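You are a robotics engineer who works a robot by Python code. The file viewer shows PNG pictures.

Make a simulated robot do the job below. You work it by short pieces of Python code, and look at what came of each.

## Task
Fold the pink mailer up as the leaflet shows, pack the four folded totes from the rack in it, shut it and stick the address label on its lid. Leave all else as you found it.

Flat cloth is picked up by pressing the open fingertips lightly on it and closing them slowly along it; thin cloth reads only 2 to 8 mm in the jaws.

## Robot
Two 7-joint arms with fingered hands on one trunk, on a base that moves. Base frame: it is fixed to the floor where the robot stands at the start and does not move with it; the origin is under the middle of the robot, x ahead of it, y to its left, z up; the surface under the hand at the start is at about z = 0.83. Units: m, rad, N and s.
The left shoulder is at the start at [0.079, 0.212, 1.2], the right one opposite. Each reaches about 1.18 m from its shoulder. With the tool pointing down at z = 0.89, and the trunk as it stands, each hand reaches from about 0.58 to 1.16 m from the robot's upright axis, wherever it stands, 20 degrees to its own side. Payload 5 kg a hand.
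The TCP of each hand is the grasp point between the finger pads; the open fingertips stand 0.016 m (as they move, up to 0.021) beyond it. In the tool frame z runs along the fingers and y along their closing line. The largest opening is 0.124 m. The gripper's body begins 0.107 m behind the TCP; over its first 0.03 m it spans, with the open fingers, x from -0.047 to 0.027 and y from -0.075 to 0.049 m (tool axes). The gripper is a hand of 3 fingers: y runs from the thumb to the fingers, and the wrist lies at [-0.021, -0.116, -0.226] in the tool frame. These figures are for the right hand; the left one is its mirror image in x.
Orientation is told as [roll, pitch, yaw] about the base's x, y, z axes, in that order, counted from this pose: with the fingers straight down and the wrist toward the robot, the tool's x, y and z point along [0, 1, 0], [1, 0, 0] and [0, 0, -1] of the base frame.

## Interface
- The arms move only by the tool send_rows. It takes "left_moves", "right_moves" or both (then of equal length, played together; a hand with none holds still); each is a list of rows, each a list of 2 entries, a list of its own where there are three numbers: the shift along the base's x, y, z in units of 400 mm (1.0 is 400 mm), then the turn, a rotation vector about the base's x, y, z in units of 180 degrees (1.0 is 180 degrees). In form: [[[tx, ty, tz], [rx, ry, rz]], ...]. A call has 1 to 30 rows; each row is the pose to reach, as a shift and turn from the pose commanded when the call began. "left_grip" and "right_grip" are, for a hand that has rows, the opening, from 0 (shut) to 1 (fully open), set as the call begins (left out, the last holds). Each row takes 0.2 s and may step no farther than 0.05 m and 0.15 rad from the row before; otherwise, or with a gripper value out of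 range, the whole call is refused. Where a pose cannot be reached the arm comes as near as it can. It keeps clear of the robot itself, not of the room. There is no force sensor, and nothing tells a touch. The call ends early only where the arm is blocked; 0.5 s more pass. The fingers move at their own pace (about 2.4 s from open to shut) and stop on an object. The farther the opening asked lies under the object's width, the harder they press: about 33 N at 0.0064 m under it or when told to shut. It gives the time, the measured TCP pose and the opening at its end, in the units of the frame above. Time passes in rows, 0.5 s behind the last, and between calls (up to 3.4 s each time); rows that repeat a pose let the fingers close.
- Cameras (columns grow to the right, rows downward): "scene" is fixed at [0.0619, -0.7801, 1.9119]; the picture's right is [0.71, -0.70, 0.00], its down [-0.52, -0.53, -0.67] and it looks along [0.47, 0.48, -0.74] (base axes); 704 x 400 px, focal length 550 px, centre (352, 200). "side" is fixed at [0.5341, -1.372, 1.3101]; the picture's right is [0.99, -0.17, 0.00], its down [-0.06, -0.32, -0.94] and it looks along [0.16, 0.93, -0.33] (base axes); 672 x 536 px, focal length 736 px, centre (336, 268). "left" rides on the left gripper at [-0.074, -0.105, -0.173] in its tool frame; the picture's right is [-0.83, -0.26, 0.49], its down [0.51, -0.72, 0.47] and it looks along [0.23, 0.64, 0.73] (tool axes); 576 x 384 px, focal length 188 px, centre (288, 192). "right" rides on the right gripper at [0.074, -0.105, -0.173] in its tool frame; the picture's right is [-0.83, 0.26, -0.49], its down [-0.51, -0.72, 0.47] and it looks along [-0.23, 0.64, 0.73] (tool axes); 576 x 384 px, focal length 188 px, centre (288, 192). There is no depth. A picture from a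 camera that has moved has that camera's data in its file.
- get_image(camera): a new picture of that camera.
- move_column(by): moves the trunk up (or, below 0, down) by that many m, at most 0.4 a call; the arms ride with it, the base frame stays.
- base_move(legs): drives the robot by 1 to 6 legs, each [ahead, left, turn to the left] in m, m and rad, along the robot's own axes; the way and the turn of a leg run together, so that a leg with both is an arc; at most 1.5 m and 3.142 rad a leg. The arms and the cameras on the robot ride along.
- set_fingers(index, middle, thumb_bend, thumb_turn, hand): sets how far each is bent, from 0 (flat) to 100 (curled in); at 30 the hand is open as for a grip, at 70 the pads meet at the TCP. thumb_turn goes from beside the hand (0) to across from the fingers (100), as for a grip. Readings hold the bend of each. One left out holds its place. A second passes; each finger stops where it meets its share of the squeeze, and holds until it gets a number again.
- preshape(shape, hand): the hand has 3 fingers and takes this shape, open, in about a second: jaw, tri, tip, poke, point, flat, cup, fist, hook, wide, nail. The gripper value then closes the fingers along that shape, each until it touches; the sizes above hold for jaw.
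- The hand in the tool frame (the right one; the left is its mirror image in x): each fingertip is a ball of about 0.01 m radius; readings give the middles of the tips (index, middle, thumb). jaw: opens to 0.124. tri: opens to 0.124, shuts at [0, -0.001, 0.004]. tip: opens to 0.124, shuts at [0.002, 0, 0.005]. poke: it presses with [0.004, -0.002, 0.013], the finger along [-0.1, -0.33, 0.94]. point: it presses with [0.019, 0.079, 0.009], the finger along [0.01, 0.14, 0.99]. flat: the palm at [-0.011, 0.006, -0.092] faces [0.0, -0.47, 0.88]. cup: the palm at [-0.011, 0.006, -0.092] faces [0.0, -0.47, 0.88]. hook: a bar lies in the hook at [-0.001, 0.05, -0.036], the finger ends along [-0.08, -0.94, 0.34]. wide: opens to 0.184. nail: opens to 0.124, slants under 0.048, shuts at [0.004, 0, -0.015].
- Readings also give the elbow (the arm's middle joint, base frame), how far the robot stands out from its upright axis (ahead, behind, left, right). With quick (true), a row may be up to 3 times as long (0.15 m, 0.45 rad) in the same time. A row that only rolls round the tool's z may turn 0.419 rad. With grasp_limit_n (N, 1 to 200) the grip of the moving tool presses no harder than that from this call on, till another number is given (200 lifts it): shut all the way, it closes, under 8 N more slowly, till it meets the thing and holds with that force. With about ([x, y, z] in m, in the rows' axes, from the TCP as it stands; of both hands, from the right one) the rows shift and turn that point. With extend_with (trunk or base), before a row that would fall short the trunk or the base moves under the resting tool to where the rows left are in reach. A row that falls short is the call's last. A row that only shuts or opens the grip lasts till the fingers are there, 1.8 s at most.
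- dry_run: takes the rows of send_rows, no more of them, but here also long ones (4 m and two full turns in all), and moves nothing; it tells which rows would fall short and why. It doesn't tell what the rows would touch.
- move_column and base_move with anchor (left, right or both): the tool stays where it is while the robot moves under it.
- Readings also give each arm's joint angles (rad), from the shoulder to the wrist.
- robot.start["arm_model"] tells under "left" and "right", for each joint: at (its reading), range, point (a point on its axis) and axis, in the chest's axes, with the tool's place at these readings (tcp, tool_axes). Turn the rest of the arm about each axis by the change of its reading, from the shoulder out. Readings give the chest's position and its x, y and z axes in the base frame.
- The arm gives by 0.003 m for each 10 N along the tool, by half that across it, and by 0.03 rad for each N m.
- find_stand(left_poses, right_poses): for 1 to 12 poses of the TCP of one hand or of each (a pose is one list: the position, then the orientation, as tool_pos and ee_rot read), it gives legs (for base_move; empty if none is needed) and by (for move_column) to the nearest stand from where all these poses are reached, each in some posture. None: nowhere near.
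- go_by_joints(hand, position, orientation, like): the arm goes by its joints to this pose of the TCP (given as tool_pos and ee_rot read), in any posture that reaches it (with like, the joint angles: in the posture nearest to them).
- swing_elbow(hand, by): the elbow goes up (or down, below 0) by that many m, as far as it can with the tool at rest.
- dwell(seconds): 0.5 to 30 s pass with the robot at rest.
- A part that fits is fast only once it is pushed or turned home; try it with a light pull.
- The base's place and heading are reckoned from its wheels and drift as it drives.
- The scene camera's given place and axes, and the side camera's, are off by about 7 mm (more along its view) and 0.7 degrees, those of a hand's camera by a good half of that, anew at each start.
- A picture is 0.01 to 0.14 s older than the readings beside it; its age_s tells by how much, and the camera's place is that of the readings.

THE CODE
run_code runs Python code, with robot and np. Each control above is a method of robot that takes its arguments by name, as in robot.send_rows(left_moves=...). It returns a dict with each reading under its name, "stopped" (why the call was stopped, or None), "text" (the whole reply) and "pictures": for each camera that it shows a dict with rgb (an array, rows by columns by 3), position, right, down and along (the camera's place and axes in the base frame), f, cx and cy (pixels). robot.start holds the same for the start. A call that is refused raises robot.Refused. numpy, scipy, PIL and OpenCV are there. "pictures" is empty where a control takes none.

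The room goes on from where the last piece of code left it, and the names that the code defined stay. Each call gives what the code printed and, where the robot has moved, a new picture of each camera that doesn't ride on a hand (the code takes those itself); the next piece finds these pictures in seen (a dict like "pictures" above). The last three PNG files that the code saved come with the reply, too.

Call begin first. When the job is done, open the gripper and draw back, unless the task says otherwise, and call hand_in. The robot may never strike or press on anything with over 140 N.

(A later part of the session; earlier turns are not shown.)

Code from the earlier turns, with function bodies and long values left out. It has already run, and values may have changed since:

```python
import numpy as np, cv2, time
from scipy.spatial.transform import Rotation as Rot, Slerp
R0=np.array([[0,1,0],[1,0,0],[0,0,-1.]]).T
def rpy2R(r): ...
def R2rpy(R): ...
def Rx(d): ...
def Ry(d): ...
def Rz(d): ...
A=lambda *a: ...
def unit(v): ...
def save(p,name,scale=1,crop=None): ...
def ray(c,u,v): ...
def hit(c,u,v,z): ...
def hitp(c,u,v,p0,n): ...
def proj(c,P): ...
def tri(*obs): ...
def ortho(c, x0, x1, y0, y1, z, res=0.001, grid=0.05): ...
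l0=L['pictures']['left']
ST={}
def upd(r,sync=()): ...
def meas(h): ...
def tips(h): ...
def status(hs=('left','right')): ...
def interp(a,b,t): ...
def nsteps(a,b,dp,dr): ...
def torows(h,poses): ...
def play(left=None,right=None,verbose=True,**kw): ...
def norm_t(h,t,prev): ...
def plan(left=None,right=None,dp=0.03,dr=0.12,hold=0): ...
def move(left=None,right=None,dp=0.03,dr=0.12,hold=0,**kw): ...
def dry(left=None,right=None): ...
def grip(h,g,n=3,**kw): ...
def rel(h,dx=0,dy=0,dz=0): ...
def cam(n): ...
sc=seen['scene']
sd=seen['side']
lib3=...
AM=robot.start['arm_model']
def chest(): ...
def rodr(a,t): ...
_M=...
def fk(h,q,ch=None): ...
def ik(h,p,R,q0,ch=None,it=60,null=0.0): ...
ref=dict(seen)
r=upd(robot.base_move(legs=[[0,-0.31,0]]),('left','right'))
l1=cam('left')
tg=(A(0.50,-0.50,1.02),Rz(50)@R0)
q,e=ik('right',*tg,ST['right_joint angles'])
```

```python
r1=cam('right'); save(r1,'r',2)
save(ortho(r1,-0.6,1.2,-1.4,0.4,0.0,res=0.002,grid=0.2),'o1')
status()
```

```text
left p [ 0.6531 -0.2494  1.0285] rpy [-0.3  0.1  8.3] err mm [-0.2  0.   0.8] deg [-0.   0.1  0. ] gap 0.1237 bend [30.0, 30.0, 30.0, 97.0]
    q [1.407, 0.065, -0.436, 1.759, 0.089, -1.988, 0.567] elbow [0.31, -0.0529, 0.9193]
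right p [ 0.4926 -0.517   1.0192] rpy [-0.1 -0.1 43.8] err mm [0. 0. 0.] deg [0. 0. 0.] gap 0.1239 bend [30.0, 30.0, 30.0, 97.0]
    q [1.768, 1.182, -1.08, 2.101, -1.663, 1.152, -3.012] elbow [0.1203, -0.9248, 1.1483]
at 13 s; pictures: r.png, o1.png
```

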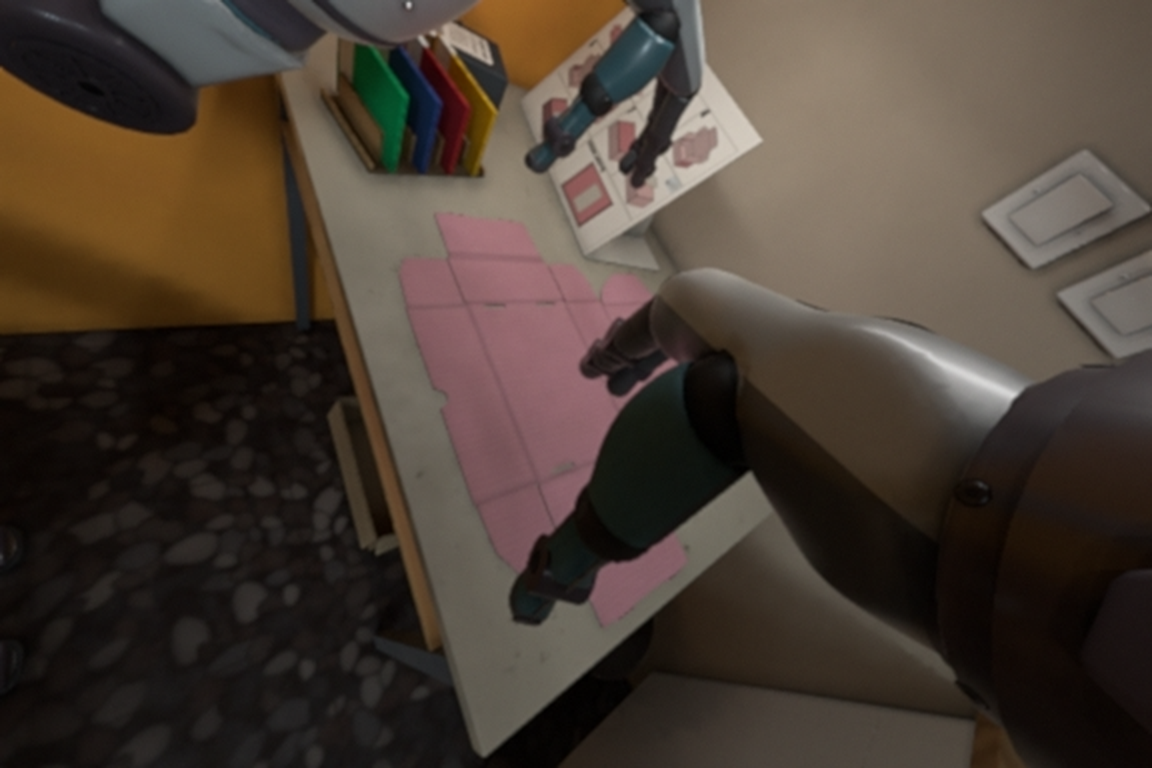

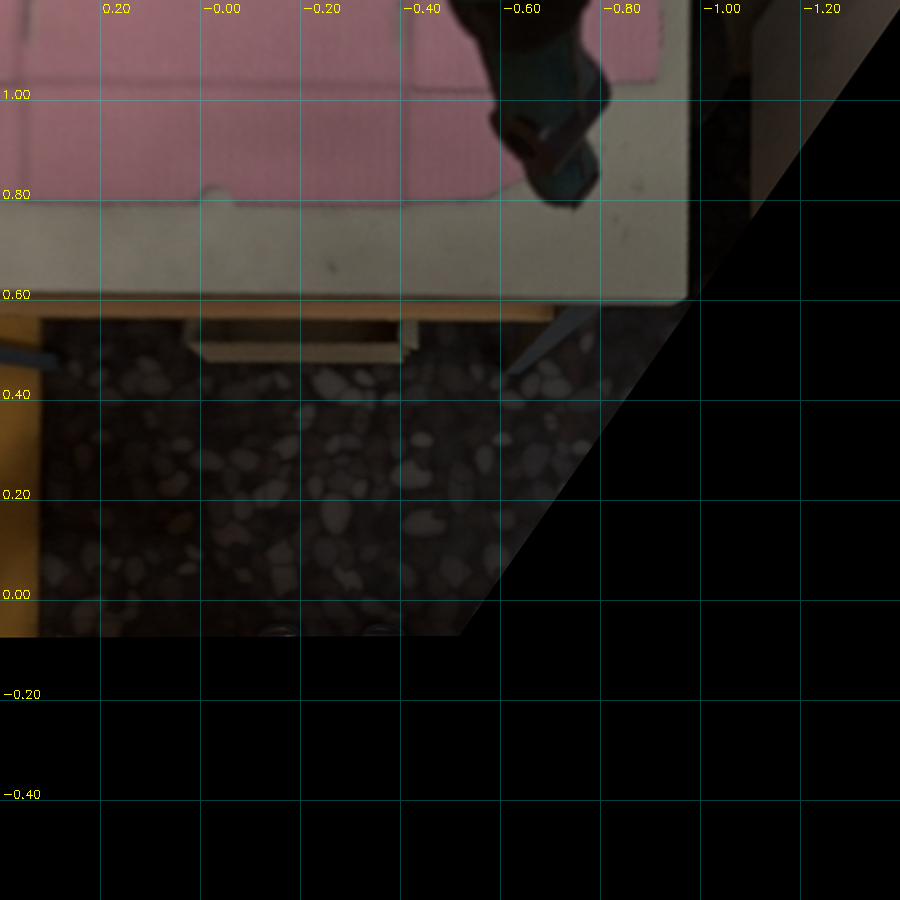

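```python
lib4=r'''
def simpath(h,poses,q0=None):
    q=np.array(ST[h+'_joint angles'] if q0 is None else q0); Q=[];E=[];W=[];err=[]
    for p,R in poses:
        q,e=ik(h,p,R,q); pts=fk(h,q)[2]; Q.append(q);E.append(pts[3]);W.append(pts[5]);err.append(e)
    return np.array(Q),np.array(E),np.array(W),np.array(err)
def check(left=None,right=None,dp=0.03,dr=0.12,pr=True):
    o=plan(left,right,dp,dr); ok=True
    for h,s in o.items():
        Q,E,W,err=simpath(h,s); rg=_M[h][5]
        mar=np.minimum(Q-rg[:,0],rg[:,1]-Q).min(0)
        if pr: print(h,'maxerr %.4f'%err.max(),'qend',Q[-1].round(2),'margin',mar.round(2),'\n   elbow min',E.min(0).round(2),'max',E.max(0).round(2),'wrist end',W[-1].round(2),'maxz %.2f'%W[:,2].max())
        if err.max()>0.002 or E[:,1].max()>0.19: ok=False
    return ok
def family(h,p,R,n=60,seed=0):
    rs=np.random.RandomState(seed); rg=_M[h][5]; out=[]
    for i in range(n):
        q0=A(1.3,0.6,-0.8,1.5,0.5,-1.2,0.3)+rs.randn(7)*A(.4,.4,.7,.3,.8,.4,.9)
        q,e=ik(h,p,R,np.clip(q0,rg[:,0]+.1,rg[:,1]-.1))
        if e<5e-4: out.append((q,fk(h,q)[2][3]))
    out.sort(key=lambda t:t[1][2]); return out
'''
open('lib4.py','w').write(lib4); exec(lib4)
for h in('left','right'):
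    print(h)
    for q,e in family(h,*meas(h),n=30)[::3]: print(q.round(2),e.round(2))
tg=(A(0.76,-0.08,1.06),Rz(40)@Ry(-20)@R0)
check(left=tg)
```

```text
left
[ 1.33 -0.2  -0.19  1.76 -0.27 -1.96  0.24] [ 0.28 -0.17  0.9 ]
[ 1.31 -0.3  -0.1   1.76 -0.39 -1.93  0.13] [ 0.27 -0.22  0.9 ]
[ 1.31 -0.37 -0.04  1.76 -0.47 -1.9   0.06] [ 0.26 -0.24  0.91]
[ 1.47  0.17 -0.55  1.76  0.24 -1.97  0.7 ] [ 0.32 -0.01  0.94]
[ 1.51  0.23 -0.63  1.76  0.34 -1.95  0.79] [0.33 0.02 0.96]
[ 1.67  0.39 -0.88  1.76  0.59 -1.84  1.01] [0.34 0.09 1.03]
[ 1.71  0.42 -0.93  1.76  0.63 -1.81  1.05] [0.34 0.1  1.05]
[ 1.8   0.47 -1.06  1.76  0.73 -1.75  1.14] [0.35 0.12 1.09]
[ 1.96  0.53 -1.28  1.76  0.87 -1.63  1.25] [0.35 0.14 1.15]
[ 2.4   0.54 -1.85  1.76  1.15 -1.28  1.47] [0.33 0.15 1.32]
right
[ 1.15  0.47 -0.03  2.1   1.02 -1.97 -0.14] [ 0.2  -0.71  0.88]
[ 1.15  0.49 -0.04  2.1   1.03 -1.96 -0.13] [ 0.2  -0.72  0.88]
[ 1.16  0.52 -0.06  2.1   1.06 -1.93 -0.11] [ 0.19 -0.73  0.89]
[ 1.18  0.69 -0.19  2.1   1.17 -1.76 -0.02] [ 0.17 -0.79  0.93]
[ 1.2   0.75 -0.24  2.1   1.21 -1.7  -0.  ] [ 0.17 -0.81  0.94]
[ 1.27  0.9  -0.39  2.1   1.29 -1.55  0.05] [ 0.15 -0.86  0.99]
[ 1.31  0.95 -0.46  2.1   1.32 -1.49  0.07] [ 0.15 -0.87  1.01]
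[ 1.45  1.07 -0.68  2.1   1.39 -1.34  0.1 ] [ 0.14 -0.9   1.07]
[ 1.63  1.14 -0.9   2.1   1.45 -1.22  0.12] [ 0.13 -0.92  1.12]
[ 1.9   1.2  -1.24  2.1   1.51 -1.09  0.13] [ 0.12 -0.93  1.17]
left maxerr 0.0000 qend [ 1.47  0.21 -0.48  1.6  -0.3  -1.82  0.83] margin [1.49 0.49 2.09 0.76 2.56 0.04 2.17] 
   elbow min [ 0.31 -0.04  0.92] max [0.32 0.01 0.95] wrist end [ 0.6  -0.18  1.23] maxz 1.25
at 13 s; pictures: none, as the robot has not moved
```

```python
move(left=tg,dp=0.02,dr=0.08); status(['left'])
l1=cam('left'); save(l1,'l',2)
```

```text
left p [ 0.7589 -0.0808  1.0605] rpy [ -0.1 -20.1  39.9] err mm [-1.1 -0.8  0.5] deg [ 0.  -0.1 -0.1] gap 0.1237 bend [30.0, 30.0, 30.0, 97.0]
    q [1.501, 0.262, -0.548, 1.602, -0.218, -1.84, 0.901] elbow [0.3232, 0.036, 0.964]
at 15 s; pictures: scene, side, l.png
```

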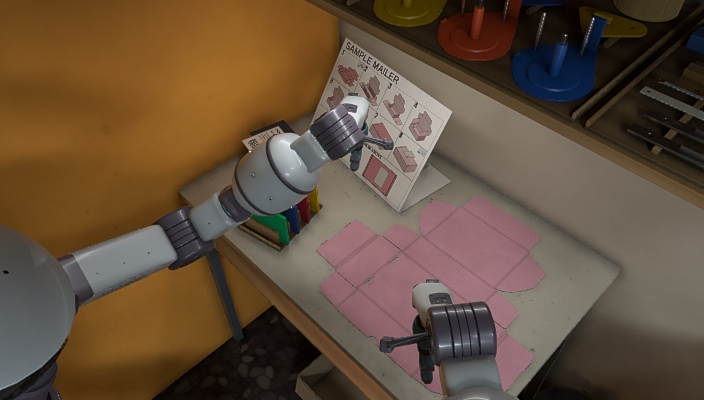

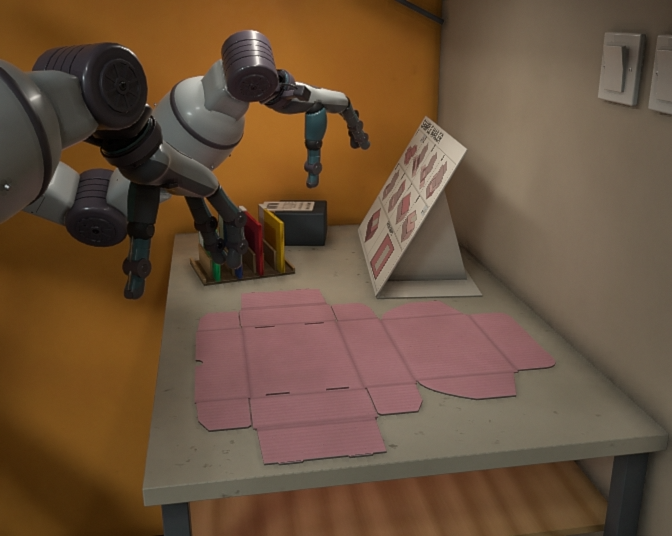

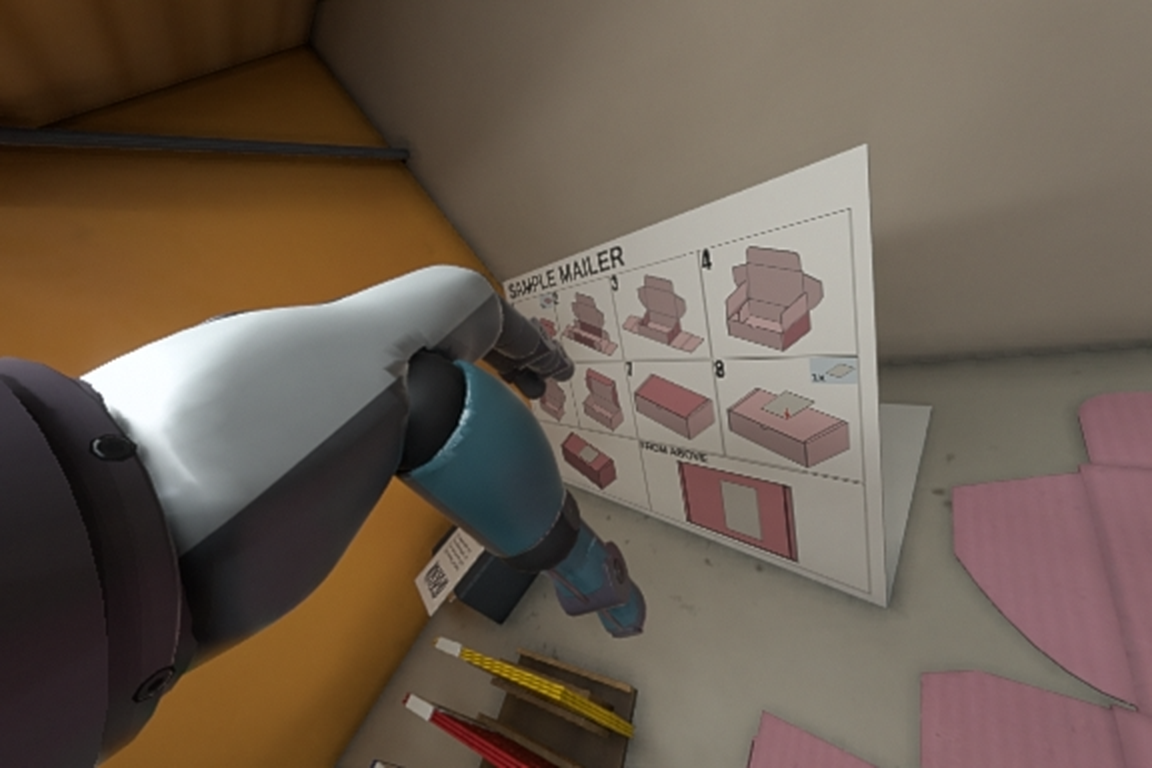

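```python
print('shelf corner',hitp(l1,155,22,(1.06,0,0),(1,0,0)),hitp(l1,155,22,(0,0.31,0),(0,1,0)),'bracket',hitp(l1,204,78,(1.06,0,0),(1,0,0)),hitp(l1,2,68,(0,0.28,0),(0,1,0)))
tg=(A(0.83,0.10,1.04),Rz(38)@Ry(-25)@R0)
if check(left=tg): move(left=tg,dp=0.02,dr=0.08)
status(['left'])
l2=cam('left'); save(l2,'l',2)
```

```text
shelf corner [1.06   0.285  1.4328] [1.0779 0.31   1.4446] bracket [1.06   0.2681 1.2859] [0.7656 0.28   1.433 ]
left maxerr 0.0000 qend [ 1.48  0.45 -0.45  1.43 -0.12 -1.47  0.83] margin [1.47 0.69 2.03 0.93 2.66 0.22 2.11] 
   elbow min [0.3  0.05 0.97] max [0.32 0.12 0.98] wrist end [ 0.66 -0.01  1.2 ] maxz 1.23
left p [0.8297 0.1014 1.0395] rpy [ -0.1 -24.8  38.1] err mm [-0.3  1.4 -0.5] deg [-0.2  0.1  0.1] gap 0.1237 bend [30.0, 30.0, 30.0, 97.0]
    q [1.48, 0.445, -0.445, 1.435, -0.124, -1.478, 0.826] elbow [0.2964, 0.1226, 0.9721]
at 18 s; pictures: scene, side, l.png
```

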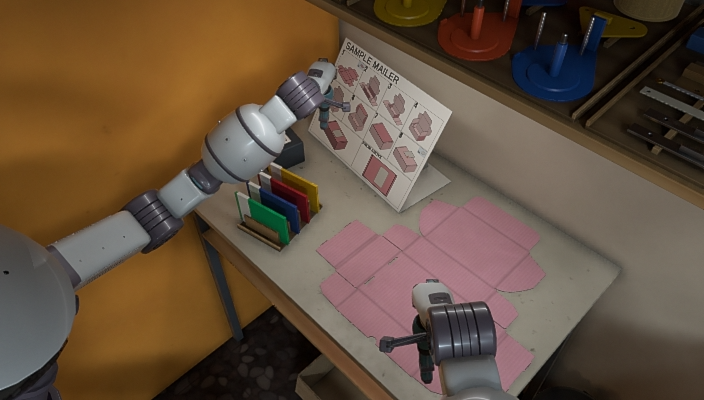

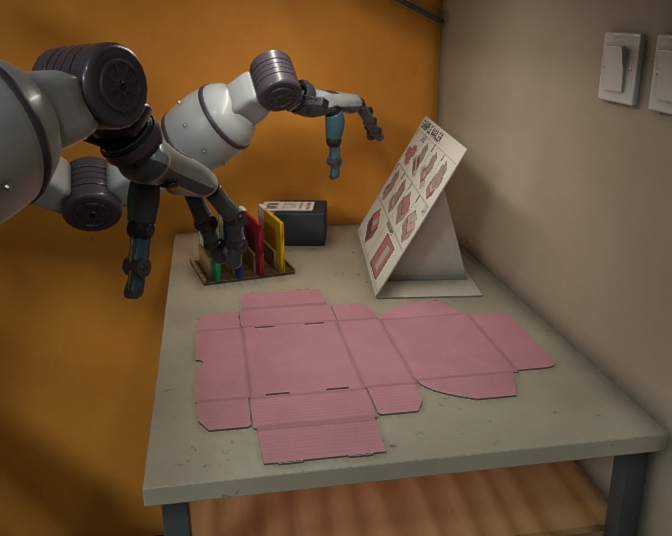

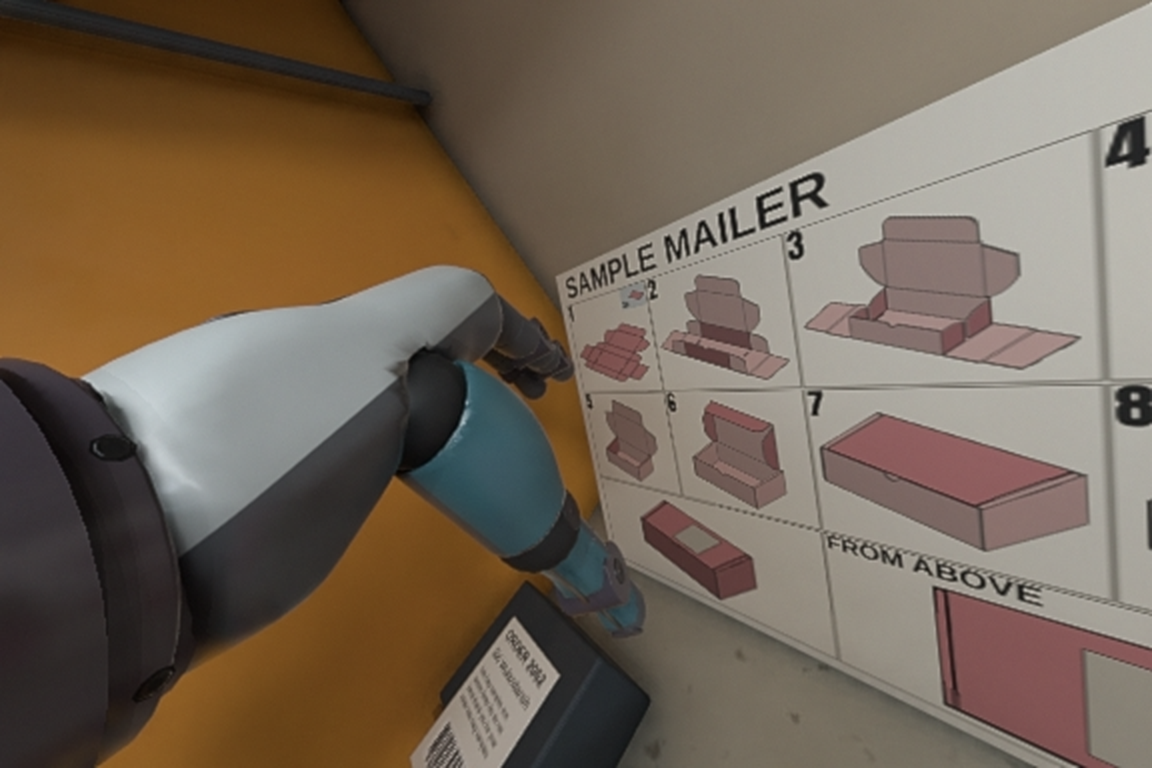

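```python
TL=tri((l2,278,138),(l1,251,141),(sc,346,38))[0]; TR=tri((l1,433,72),(l0,408,-6),(sd,467,149))[0]; BR=hit(l1,443,303,0.831)
print(TL,TR,BR)
def rect(c,O,U,V,w,h):
    a,b=np.meshgrid(np.linspace(-.02,1.02,w),np.linspace(-.02,1.02,h)); P=O+a[...,None]*U+b[...,None]*V
    uv=proj(c,P).astype(np.float32); return cv2.remap(np.ascontiguousarray(c['rgb']),uv[...,0]-.5,uv[...,1]-.5,cv2.INTER_LANCZOS4)
save(rect(l2,TL,TR-TL,BR-TR,1400,1000),'o1'); save(rect(l1,TL,TR-TL,BR-TR,1400,1000),'o2')
```

```text
[0.9738 0.1687 1.1022] [ 0.954  -0.2079  1.093 ] [ 0.8102 -0.1883  0.831 ]
at 18 s; pictures: o1.png, o2.png
```

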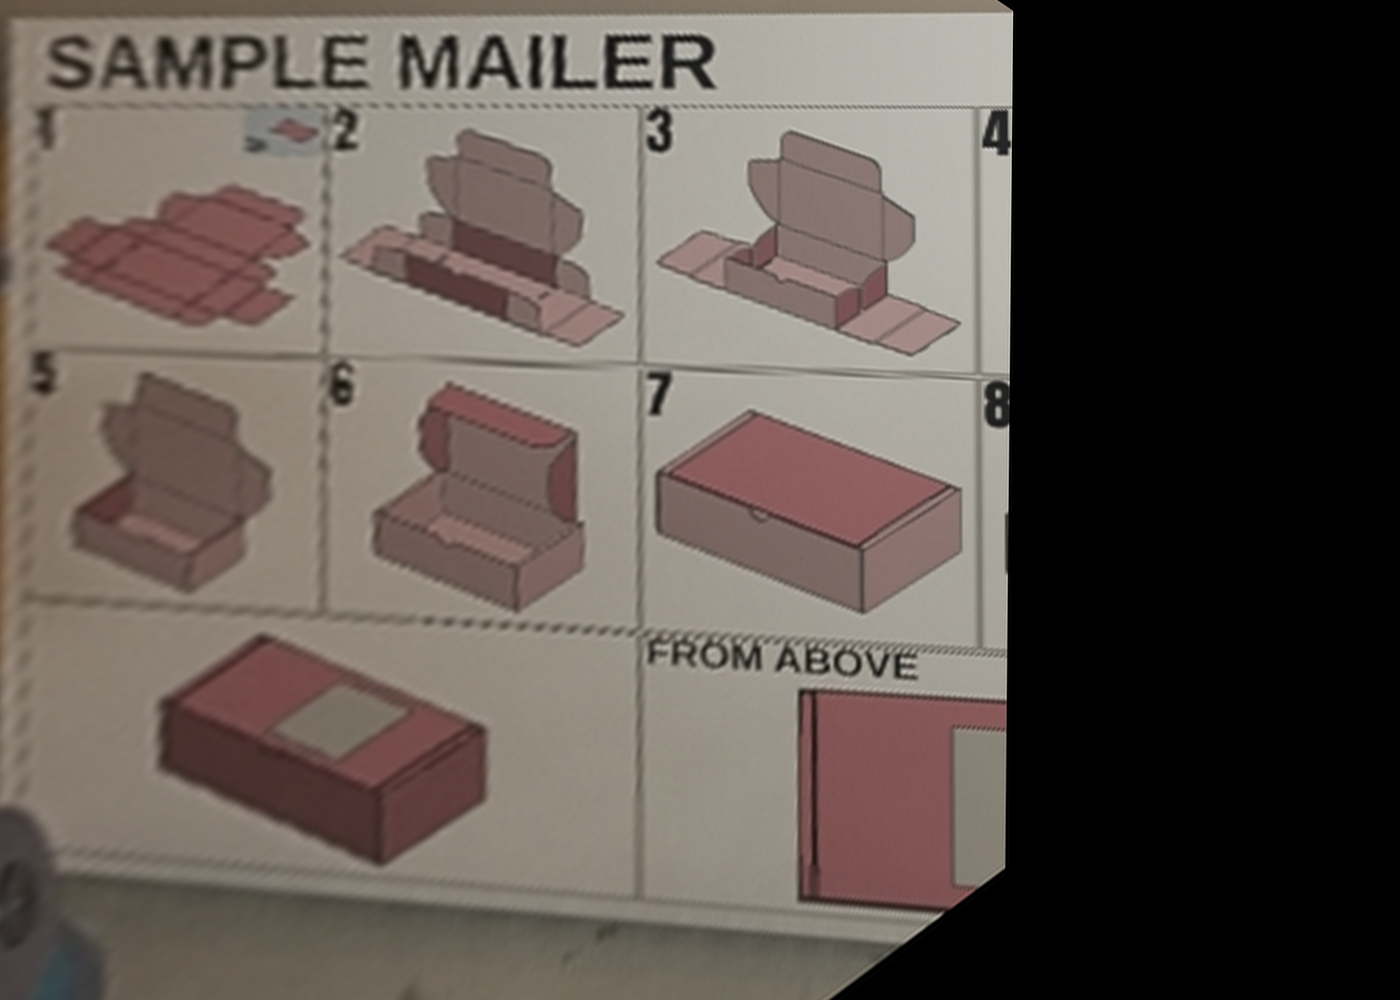

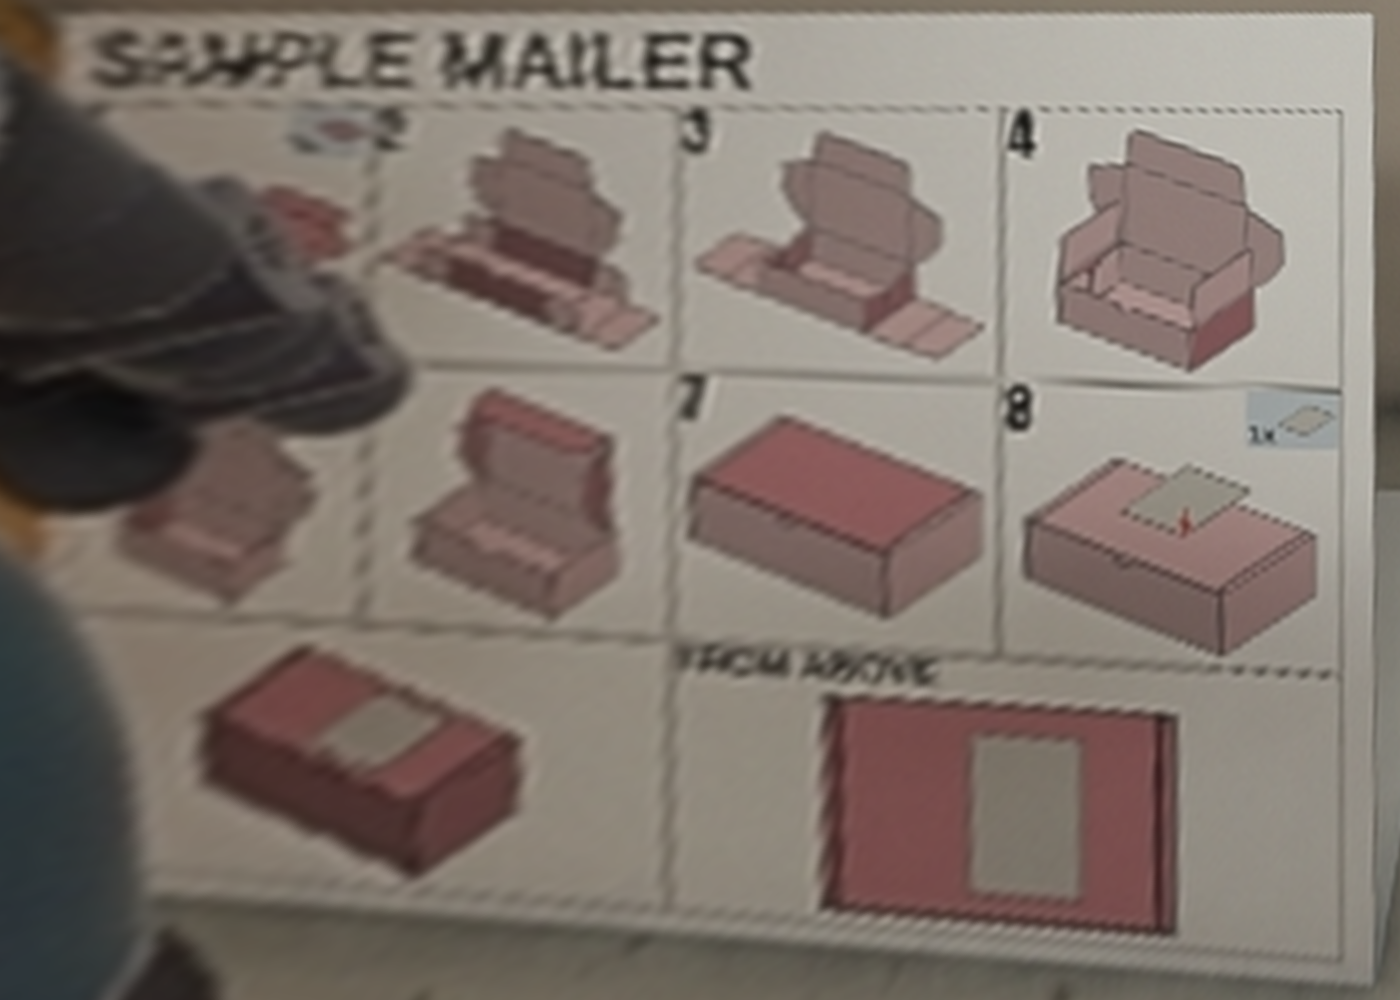

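```python
w=[(A(0.70,-0.12,1.06),Rz(0)@Ry(-15)@R0),(A(0.55,-0.25,1.05),Rz(-95)@Ry(-20)@R0)]
if check(left=w): move(left=w,dp=0.025,dr=0.1)
status(['left'])
l3=cam('left'); save(l3,'l',2)
```

```text
left maxerr 0.0000 qend [ 1.4   0.37 -0.38  1.68  1.61 -1.67 -0.7 ] margin [1.51 0.78 2.12 0.61 1.25 0.34 2.22] 
   elbow min [0.26 0.09 0.93] max [0.29 0.14 0.97] wrist end [ 0.59 -0.07  1.22] maxz 1.25
left p [ 0.5503 -0.251   1.0487] rpy [  0.  -19.8 -94.9] err mm [ 0.3 -1.  -1.3] deg [ 0.2 -0.   0.1] gap 0.1237 bend [30.0, 30.0, 30.0, 97.0]
    q [1.4, 0.377, -0.387, 1.682, 1.613, -1.663, -0.705] elbow [0.2885, 0.093, 0.9376]
at 24 s; pictures: scene, side, l.png
```

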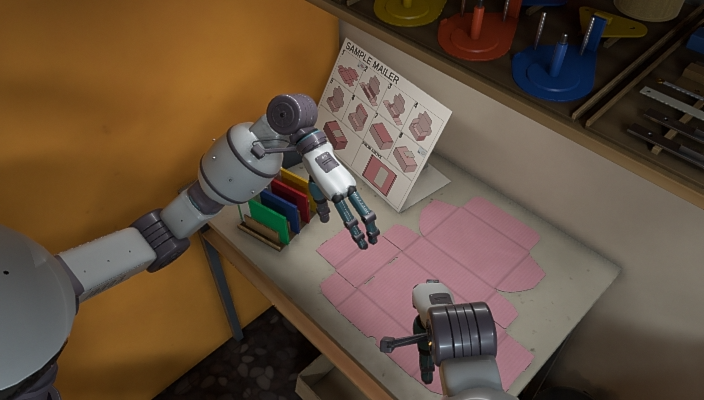

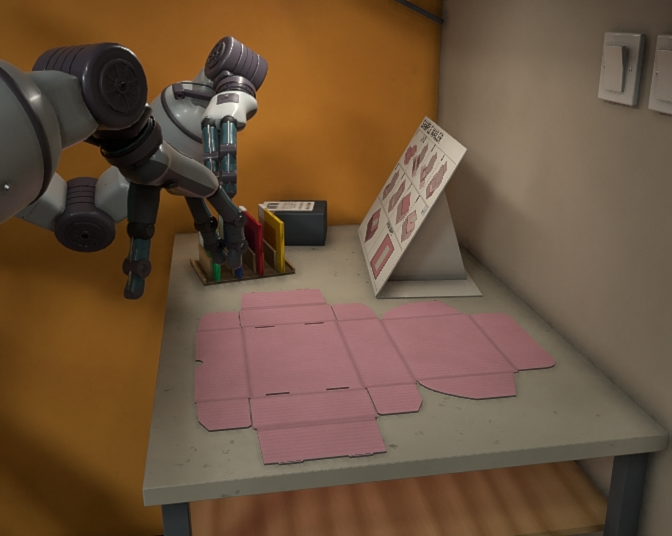

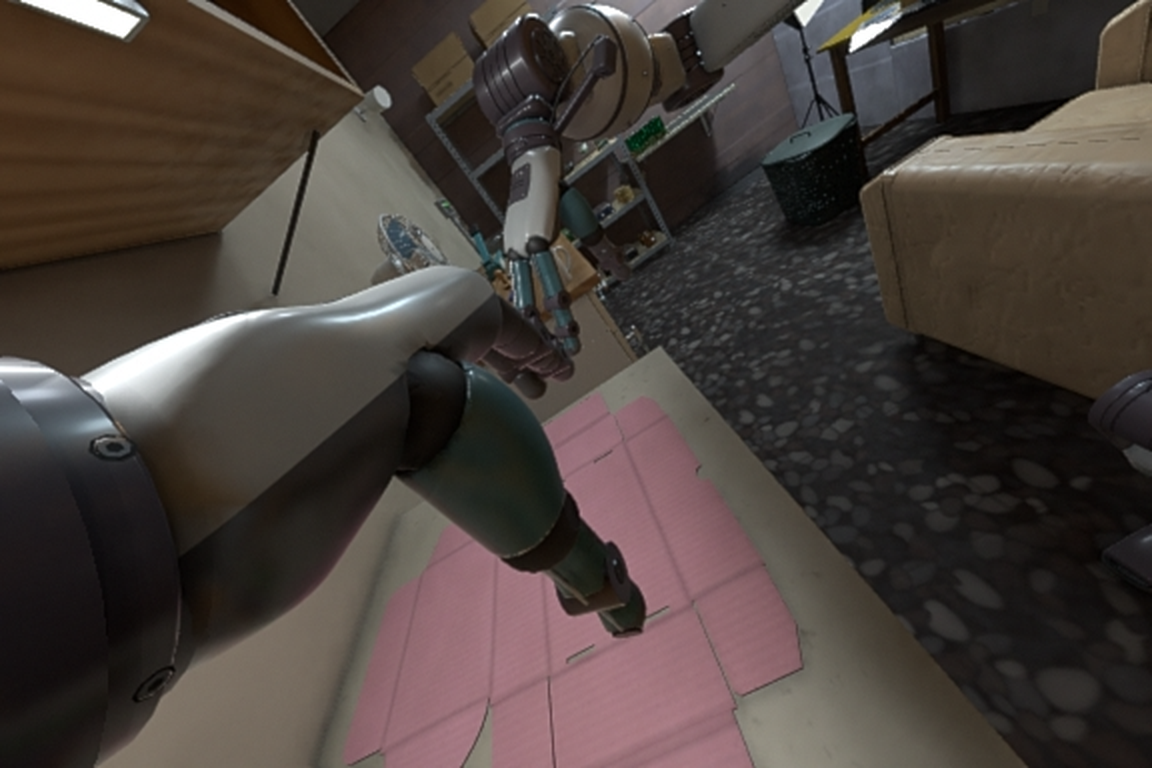

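```python
w=[(A(0.60,-0.15,1.08),Rz(-30)@Ry(-10)@R0)]
if check(left=w): move(left=w,dp=0.025,dr=0.1)
l4=cam('left')
tg=(A(0.55,-0.52,1.08),Rz(40)@Ry(-10)@R0)
q,e=ik('right',*tg,[1.45,1.07,-0.68,2.1,1.39,-1.34,0.1]); print(q,e,fk('right',q)[2][[3,5]])
try:
    r=upd(robot.go_by_joints(hand='right',position=tg[0].tolist(),orientation=R2rpy(tg[1]).tolist(),like=q.tolist()),('left','right')); print(r['stopped'])
except robot.Refused as ex: print(ex)
status()
```

```text
left maxerr 0.0000 qend [ 1.41  0.55 -0.42  1.98  0.89 -1.62  0.26] margin [1.56 0.81 2.14 0.53 1.3  0.38 2.38] 
   elbow min [0.26 0.11 0.94] max [0.28 0.17 0.96] wrist end [ 0.48 -0.05  1.28] maxz 1.28
[ 1.4932  1.0322 -0.6179  2.0182  1.3769 -1.2524  0.104 ] 5.035274288974471e-05 [[ 0.1521 -0.893   1.0745]
 [ 0.4462 -0.6348  1.2821]]
None
left p [ 0.5993 -0.1499  1.0801] rpy [  0.1  -9.9 -30.1] err mm [0. 0. 0.] deg [0. 0. 0.] gap 0.1237 bend [30.0, 30.0, 30.0, 97.0]
    q [1.414, 0.543, -0.417, 1.983, 0.887, -1.63, 0.253] elbow [0.2689, 0.1637, 0.9611]
right p [ 0.5489 -0.5197  1.0803] rpy [-0.1 -9.9 40.2] err mm [0. 0. 0.] deg [0. 0. 0.] gap 0.1239 bend [30.0, 30.0, 30.0, 97.0]
    q [1.548, 1.065, -0.695, 2.014, 1.401, -1.21, 0.108] elbow [0.1477, -0.8972, 1.0909]
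at 33 s; pictures: scene, side
```

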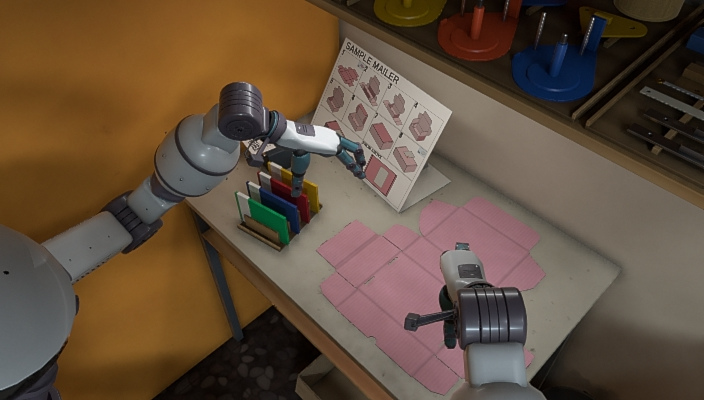

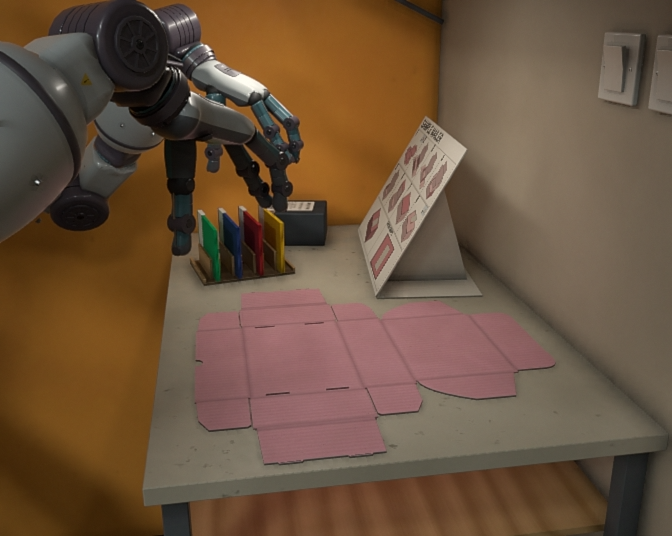

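```python
def go(left=None,right=None,dp=0.03,dr=0.12,**kw):
    if not check(left,right,pr=False):
        check(left,right); raise RuntimeError('check failed')
    return move(left,right,dp=dp,dr=dr,**kw)
def P(x,y,z,yaw=0,pitch=0,roll=0): return (A(x,y,z),Rz(yaw)@Ry(pitch)@Rx(roll)@R0)
CAL=[]
go(right=P(0.52,-0.74,1.08,20,-10))
for t in [P(0.64,-0.27,1.0,0,0),P(0.76,-0.30,0.97,10,0),P(0.62,-0.33,0.93,0,0),P(0.74,-0.33,0.96,-60,0),P(0.66,-0.42,0.97,35,0)]:
    try: go(left=t,hold=1)
    except RuntimeError as e: print(e); continue
    CAL.append(('left',cam('left'),meas('left')))
go(left=P(0.60,-0.15,1.08,0,-15))
for t in [P(0.64,-0.53,1.0,0,0),P(0.78,-0.5,0.97,0,0),P(0.62,-0.45,0.93,0,0),P(0.78,-0.42,0.96,60,0),P(0.64,-0.42,0.97,-40,0)]:
    try: go(right=t,hold=1)
    except RuntimeError as e: print(e); continue
    CAL.append(('right',cam('right'),meas('right')))
go(right=P(0.52,-0.70,1.08,20,-10))
status()
ims=[ortho(c,0.42,1.06,-0.70,-0.06,0.832,res=0.0016) for h,c,m in CAL]
while len(ims)<12: ims.append(ims[0]*0)
save(np.vstack([np.hstack(ims[i:i+4]) for i in(0,4,8)]),'o1')
```

```text
left maxerr 0.0000 qend [ 1.8   0.8  -1.05  2.11  0.7  -1.56  1.09] margin [1.15 0.53 1.37 0.4  2.16 0.04 1.42] 
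   elbow min [ 0.27 -0.04  1.08] max [0.38 0.25 1.11] wrist end [ 0.43 -0.13  1.27] maxz 1.27
Traceback (most recent call last):
  File "code16", line 13, in <module>
    go(left=P(0.60,-0.15,1.08,0,-15))
    ~~^^^^^^^^^^^^^^^^^^^^^^^^^^^^^^^
  File "code16", line 4, in go
    check(left,right); raise RuntimeError('check failed')
                       ^^^^^^^^^^^^^^^^^^^^^^^^^^^^^^^^^^
RuntimeError: check failed
at 46 s; pictures: scene, side
```

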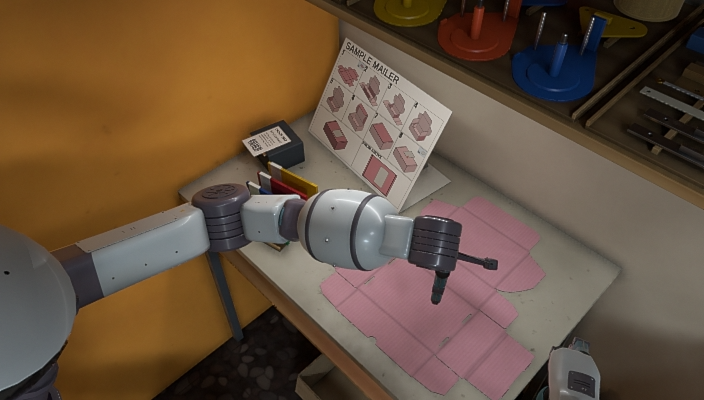

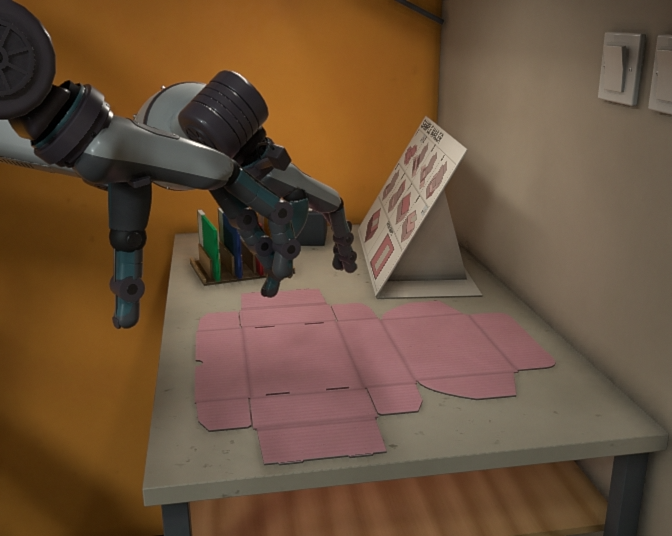

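```python
LPARK=P(0.72,-0.17,1.05,10,-15)
check(left=LPARK)
go(left=LPARK)
for t in [P(0.64,-0.53,1.0,0,0),P(0.78,-0.5,0.97,0,0),P(0.62,-0.45,0.93,0,0),P(0.76,-0.45,0.96,55,0),P(0.64,-0.45,0.97,-30,0)]:
    try: go(right=t,hold=1)
    except RuntimeError as e: print(e); continue
    CAL.append(('right',cam('right'),meas('right')))
RPARK=P(0.52,-0.70,1.08,20,-10)
go(right=RPARK)
status()
ims=[ortho(c,0.42,1.06,-0.70,-0.06,0.832,res=0.0016) for h,c,m in CAL]
while len(ims)<12: ims.append(ims[0]*0)
save(np.vstack([np.hstack(ims[i:i+4]) for i in(0,4,8)]),'o1')
```

```text
left maxerr 0.0000 qend [ 1.85  0.62 -1.15  1.77  0.57 -1.53  1.15] margin [1.12 0.52 1.37 0.74 2.3  0.06 1.43] 
   elbow min [ 0.32 -0.05  1.08] max [0.39 0.18 1.11] wrist end [ 0.55 -0.18  1.24] maxz 1.24
left p [ 0.7195 -0.1718  1.0483] rpy [ -0.3 -15.2  10.3] err mm [-0.5 -1.8 -1.7] deg [-0.2 -0.2  0.2] gap 0.1238 bend [30.0, 30.0, 30.0, 97.0]
    q [1.979, 0.651, -1.318, 1.772, 0.646, -1.468, 1.244] elbow [0.3218, 0.1911, 1.1552]
right p [ 0.5195 -0.7016  1.0803] rpy [  0.1 -10.1  20.1] err mm [-0.5 -1.6  0.3] deg [ 0.1 -0.1  0.1] gap 0.1239 bend [30.0, 30.0, 30.0, 97.0]
    q [1.389, 1.44, -0.6, 2.026, 1.442, -1.037, 0.222] elbow [-0.0006, -0.9627, 1.1636]
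at 63 s; pictures: scene, side, o1.png
```

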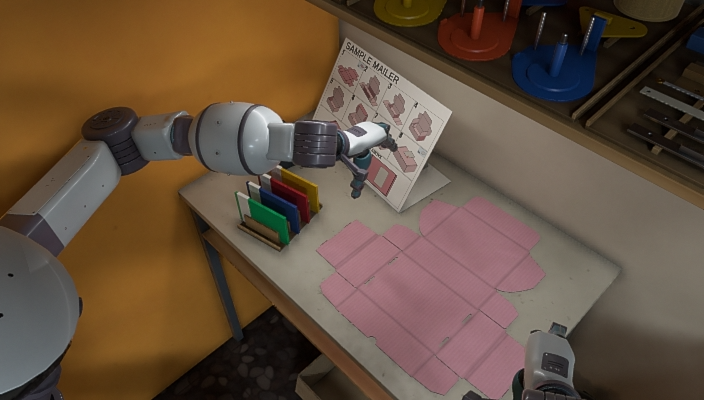

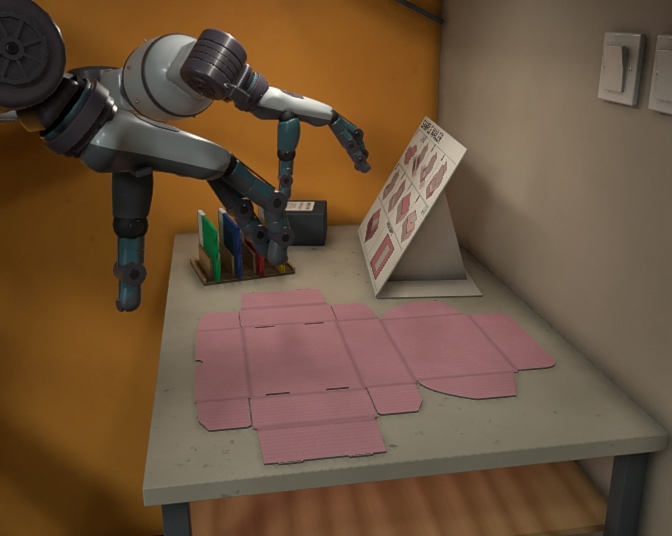

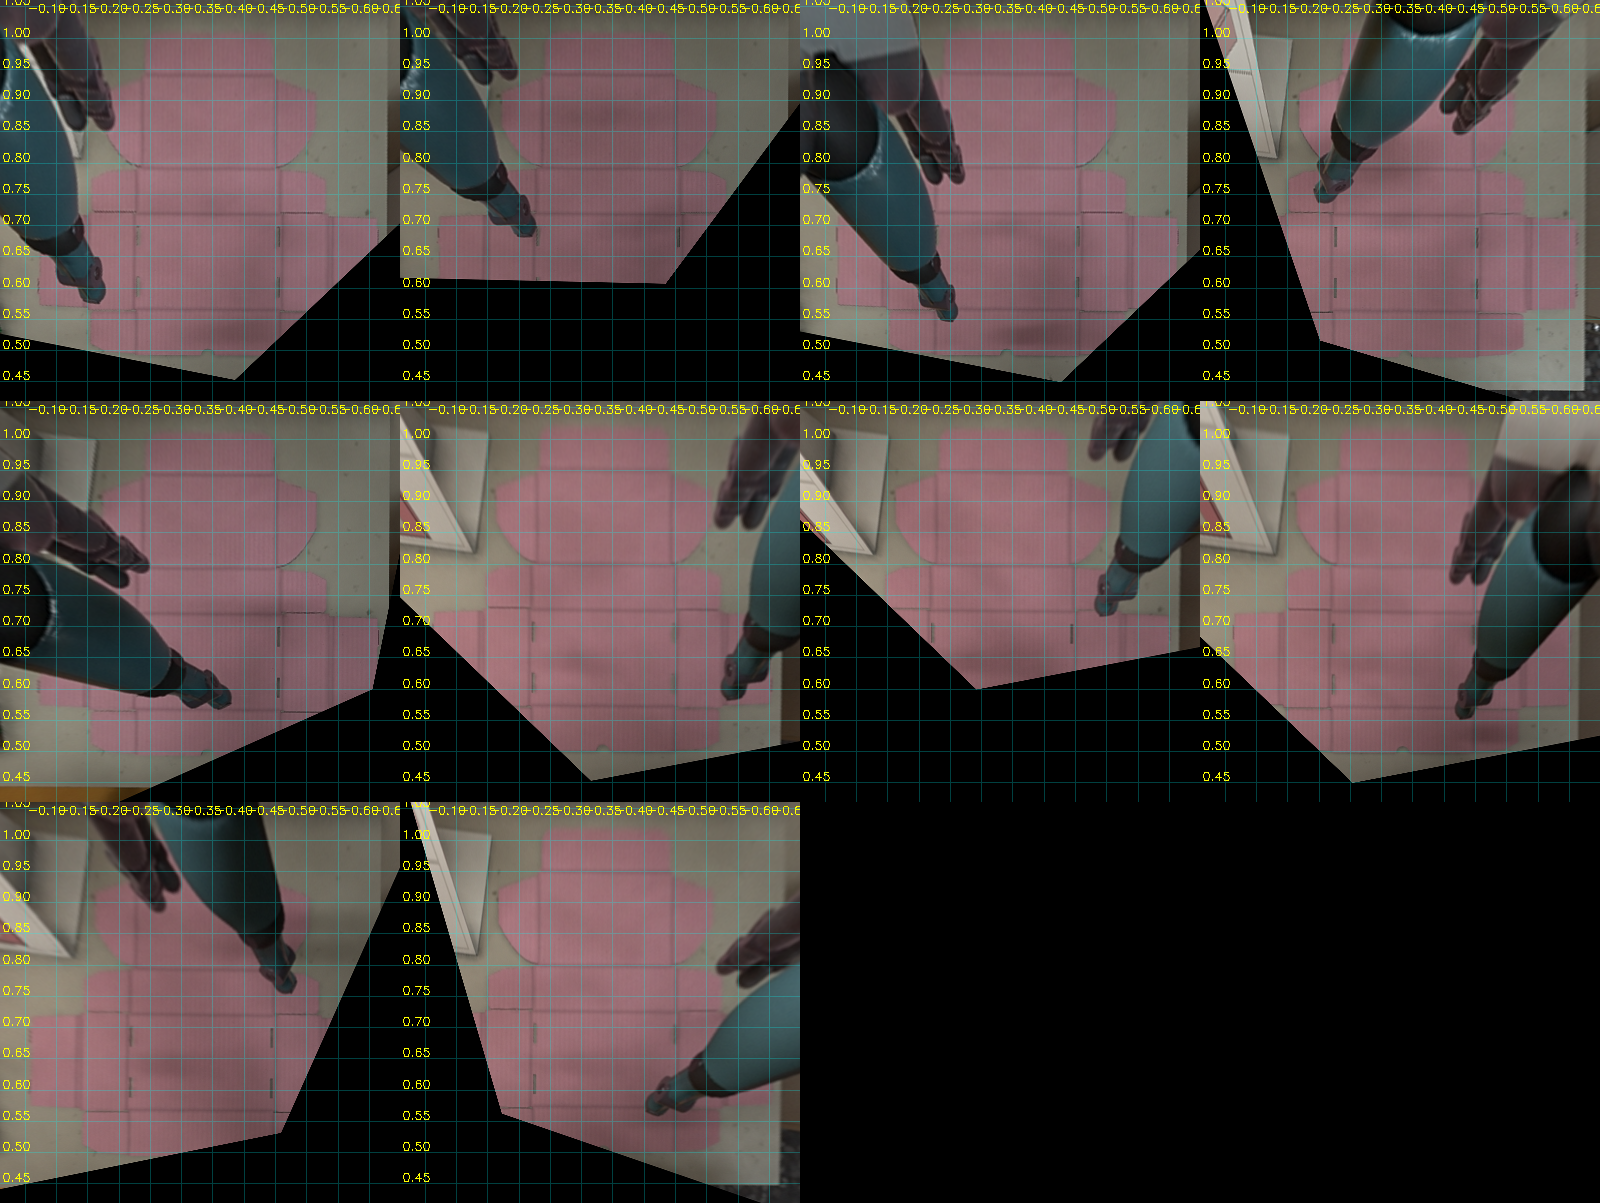

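```python
from scipy.optimize import least_squares
def pinkness(rgb):
    f=cv2.GaussianBlur(rgb.astype(np.float32),(0,0),0.6); return (f[...,0]-f[...,1])/(f.sum(-1)+10)
handmask=np.zeros((384,576),np.uint8)
cv2.fillPoly(handmask,[np.array([(0,170),(100,148),(220,126),(250,135),(293,180),(288,200),(272,205),(290,245),(315,268),(330,318),(300,326),(272,305),(250,286),(200,245),(160,305),(100,335),(60,384),(0,384)])],1)
HM={'left':handmask,'right':handmask[:,::-1].copy()}
def patch(c,img,ctr,z,half,res=0.0005):
    g=np.arange(-half,half+res/2,res); Y,X=np.meshgrid(ctr[1]-g,ctr[0]-g); Pp=np.stack([X,Y,np.full_like(X,z)],-1)
    uv=proj(c,Pp).astype(np.float32); return cv2.remap(img,uv[...,0]-.5,uv[...,1]-.5,cv2.INTER_LINEAR,borderValue=9)
def corr(c,x):
    c=dict(c); B=np.array([c['right'],c['down'],c['along']]).T
    c['position']=A(c['position'])+B@x[:3]; B=B@Rot.from_rotvec(x[3:6]).as_matrix()
    c['right'],c['down'],c['along']=B.T; return c
COR={k:np.zeros(6) for k in('left','right','scene','side')}
views=[('scene',ref['scene']),('side',ref['side'])]+[(h,c) for h,c,m in CAL]+[('left',l4),('left',l3)]
PK=[pinkness(c['rgb']) for n,c in views]
cs=ref['scene']; pk=PK[0]
m=(pk>0.06).astype(np.uint8); n,lab=cv2.connectedComponents(m); m=(lab==lab[320,430]).astype(np.uint8)
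cn=max(cv2.findContours(m,cv2.RETR_EXTERNAL,cv2.CHAIN_APPROX_NONE)[0],key=len)
kp=cv2.approxPolyDP(cn,3.0,True)[:,0,:]+0.5
kp=kp[kp[:,1]<396]; print(len(kp))
Z=0.832
KP=np.array([hit(cs,u,v,Z) for u,v in kp])
for it in range(3):
    obs=[]; c0=corr(cs,COR['scene'])
    for j,(u,v) in enumerate(kp):
        X=hit(c0,u,v,Z); T=patch(c0,PK[0],X,Z,0.018)
        if T.max()>1: continue
        obs.append((0,j,u,v))
        for i in range(1,len(views)):
            nme,c=views[i]; c=corr(c,COR[nme]); sr=0.03 if it==0 else 0.006
            img=PK[i].copy()
            if nme in HM: img[HM[nme]>0]=9
            S=patch(c,img,X,Z,0.018+sr); bad=S>1; S[bad]=0.05
            res=cv2.matchTemplate(S,T,cv2.TM_CCOEFF_NORMED); _,mx,_,loc=cv2.minMaxLoc(res)
            if mx<0.93 or bad[loc[1]:loc[1]+T.shape[0],loc[0]:loc[0]+T.shape[1]].any(): continue
            Xm=X+A(sr-loc[1]*0.0005,sr-loc[0]*0.0005,0); obs.append((i,j,*proj(c,Xm)))
    obs=np.array(obs); names=list(COR)
    def f(x):
        pts=np.c_[x[25:].reshape(-1,2),np.full(len(kp),x[24])]; r=[]
        for i,(nme,c) in enumerate(views):
            o=obs[obs[:,0]==i]; k=names.index(nme)
            r.append(((proj(corr(c,x[6*k:6*k+6]),pts[o[:,1].astype(int)])-o[:,2:])/0.5).ravel())
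        sg=np.r_[[.003]*3,[.005]*3,[.003]*3,[.005]*3,[.012]*3,[.012]*3,[.012]*3,[.012]*3]
        r.append(x[:24]/sg); r.append((x[25:]-KP[:,:2].ravel())/0.2); return np.concatenate(r)
    x0=np.r_[np.concatenate([COR[k] for k in names]),Z,KP[:,:2].ravel()]
    s=least_squares(f,x0,loss='soft_l1',x_scale=0.001); x=s.x; Z=x[24]
    for k,nme in enumerate(names): COR[nme]=x[6*k:6*k+6]
    print(len(obs),np.bincount(obs[:,0].astype(int)),'rms px',np.sqrt(np.mean(s.fun[:2*len(obs)]**2))*.5,'Z',Z)
print(COR)
OBS=obs; KP2=np.c_[x[25:].reshape(-1,2),np.full(len(kp),Z)]
save(ortho(corr(CAL[2][1],COR['left']),0.42,1.06,-0.70,-0.06,Z,res=0.0005),'o1')
save(ortho(corr(ref['side'],COR['side']),0.42,1.06,-0.70,-0.06,Z,res=0.0005),'o2')
```

```text
34
212 [32 23 17 11 15 12 12 16 12 14  8 13 19  8] rms px 3.107127542670514 Z 0.8286625125170622
210 [32 23 16 11 15 12 13 16 12 14  8 12 18  8] rms px 0.739689620877981 Z 0.8286460596047971
208 [32 23 16 10 15 12 12 16 12 14  8 12 18  8] rms px 0.7449209861536517 Z 0.8288805643436122
{'left': array([-0.0014,  0.0012,  0.0052, -0.0009, -0.0007, -0.0012]), 'right': array([ 0.0029,  0.0013,  0.0006, -0.0103, -0.0038, -0.0084]), 'scene': array([ 0.001 , -0.0087, -0.0005,  0.0078, -0.0049,  0.0099]), 'side': array([-0.0027,  0.0016,  0.0031, -0.001 ,  0.0009,  0.0055])}
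at 63 s; pictures: o1.png, o2.png
```

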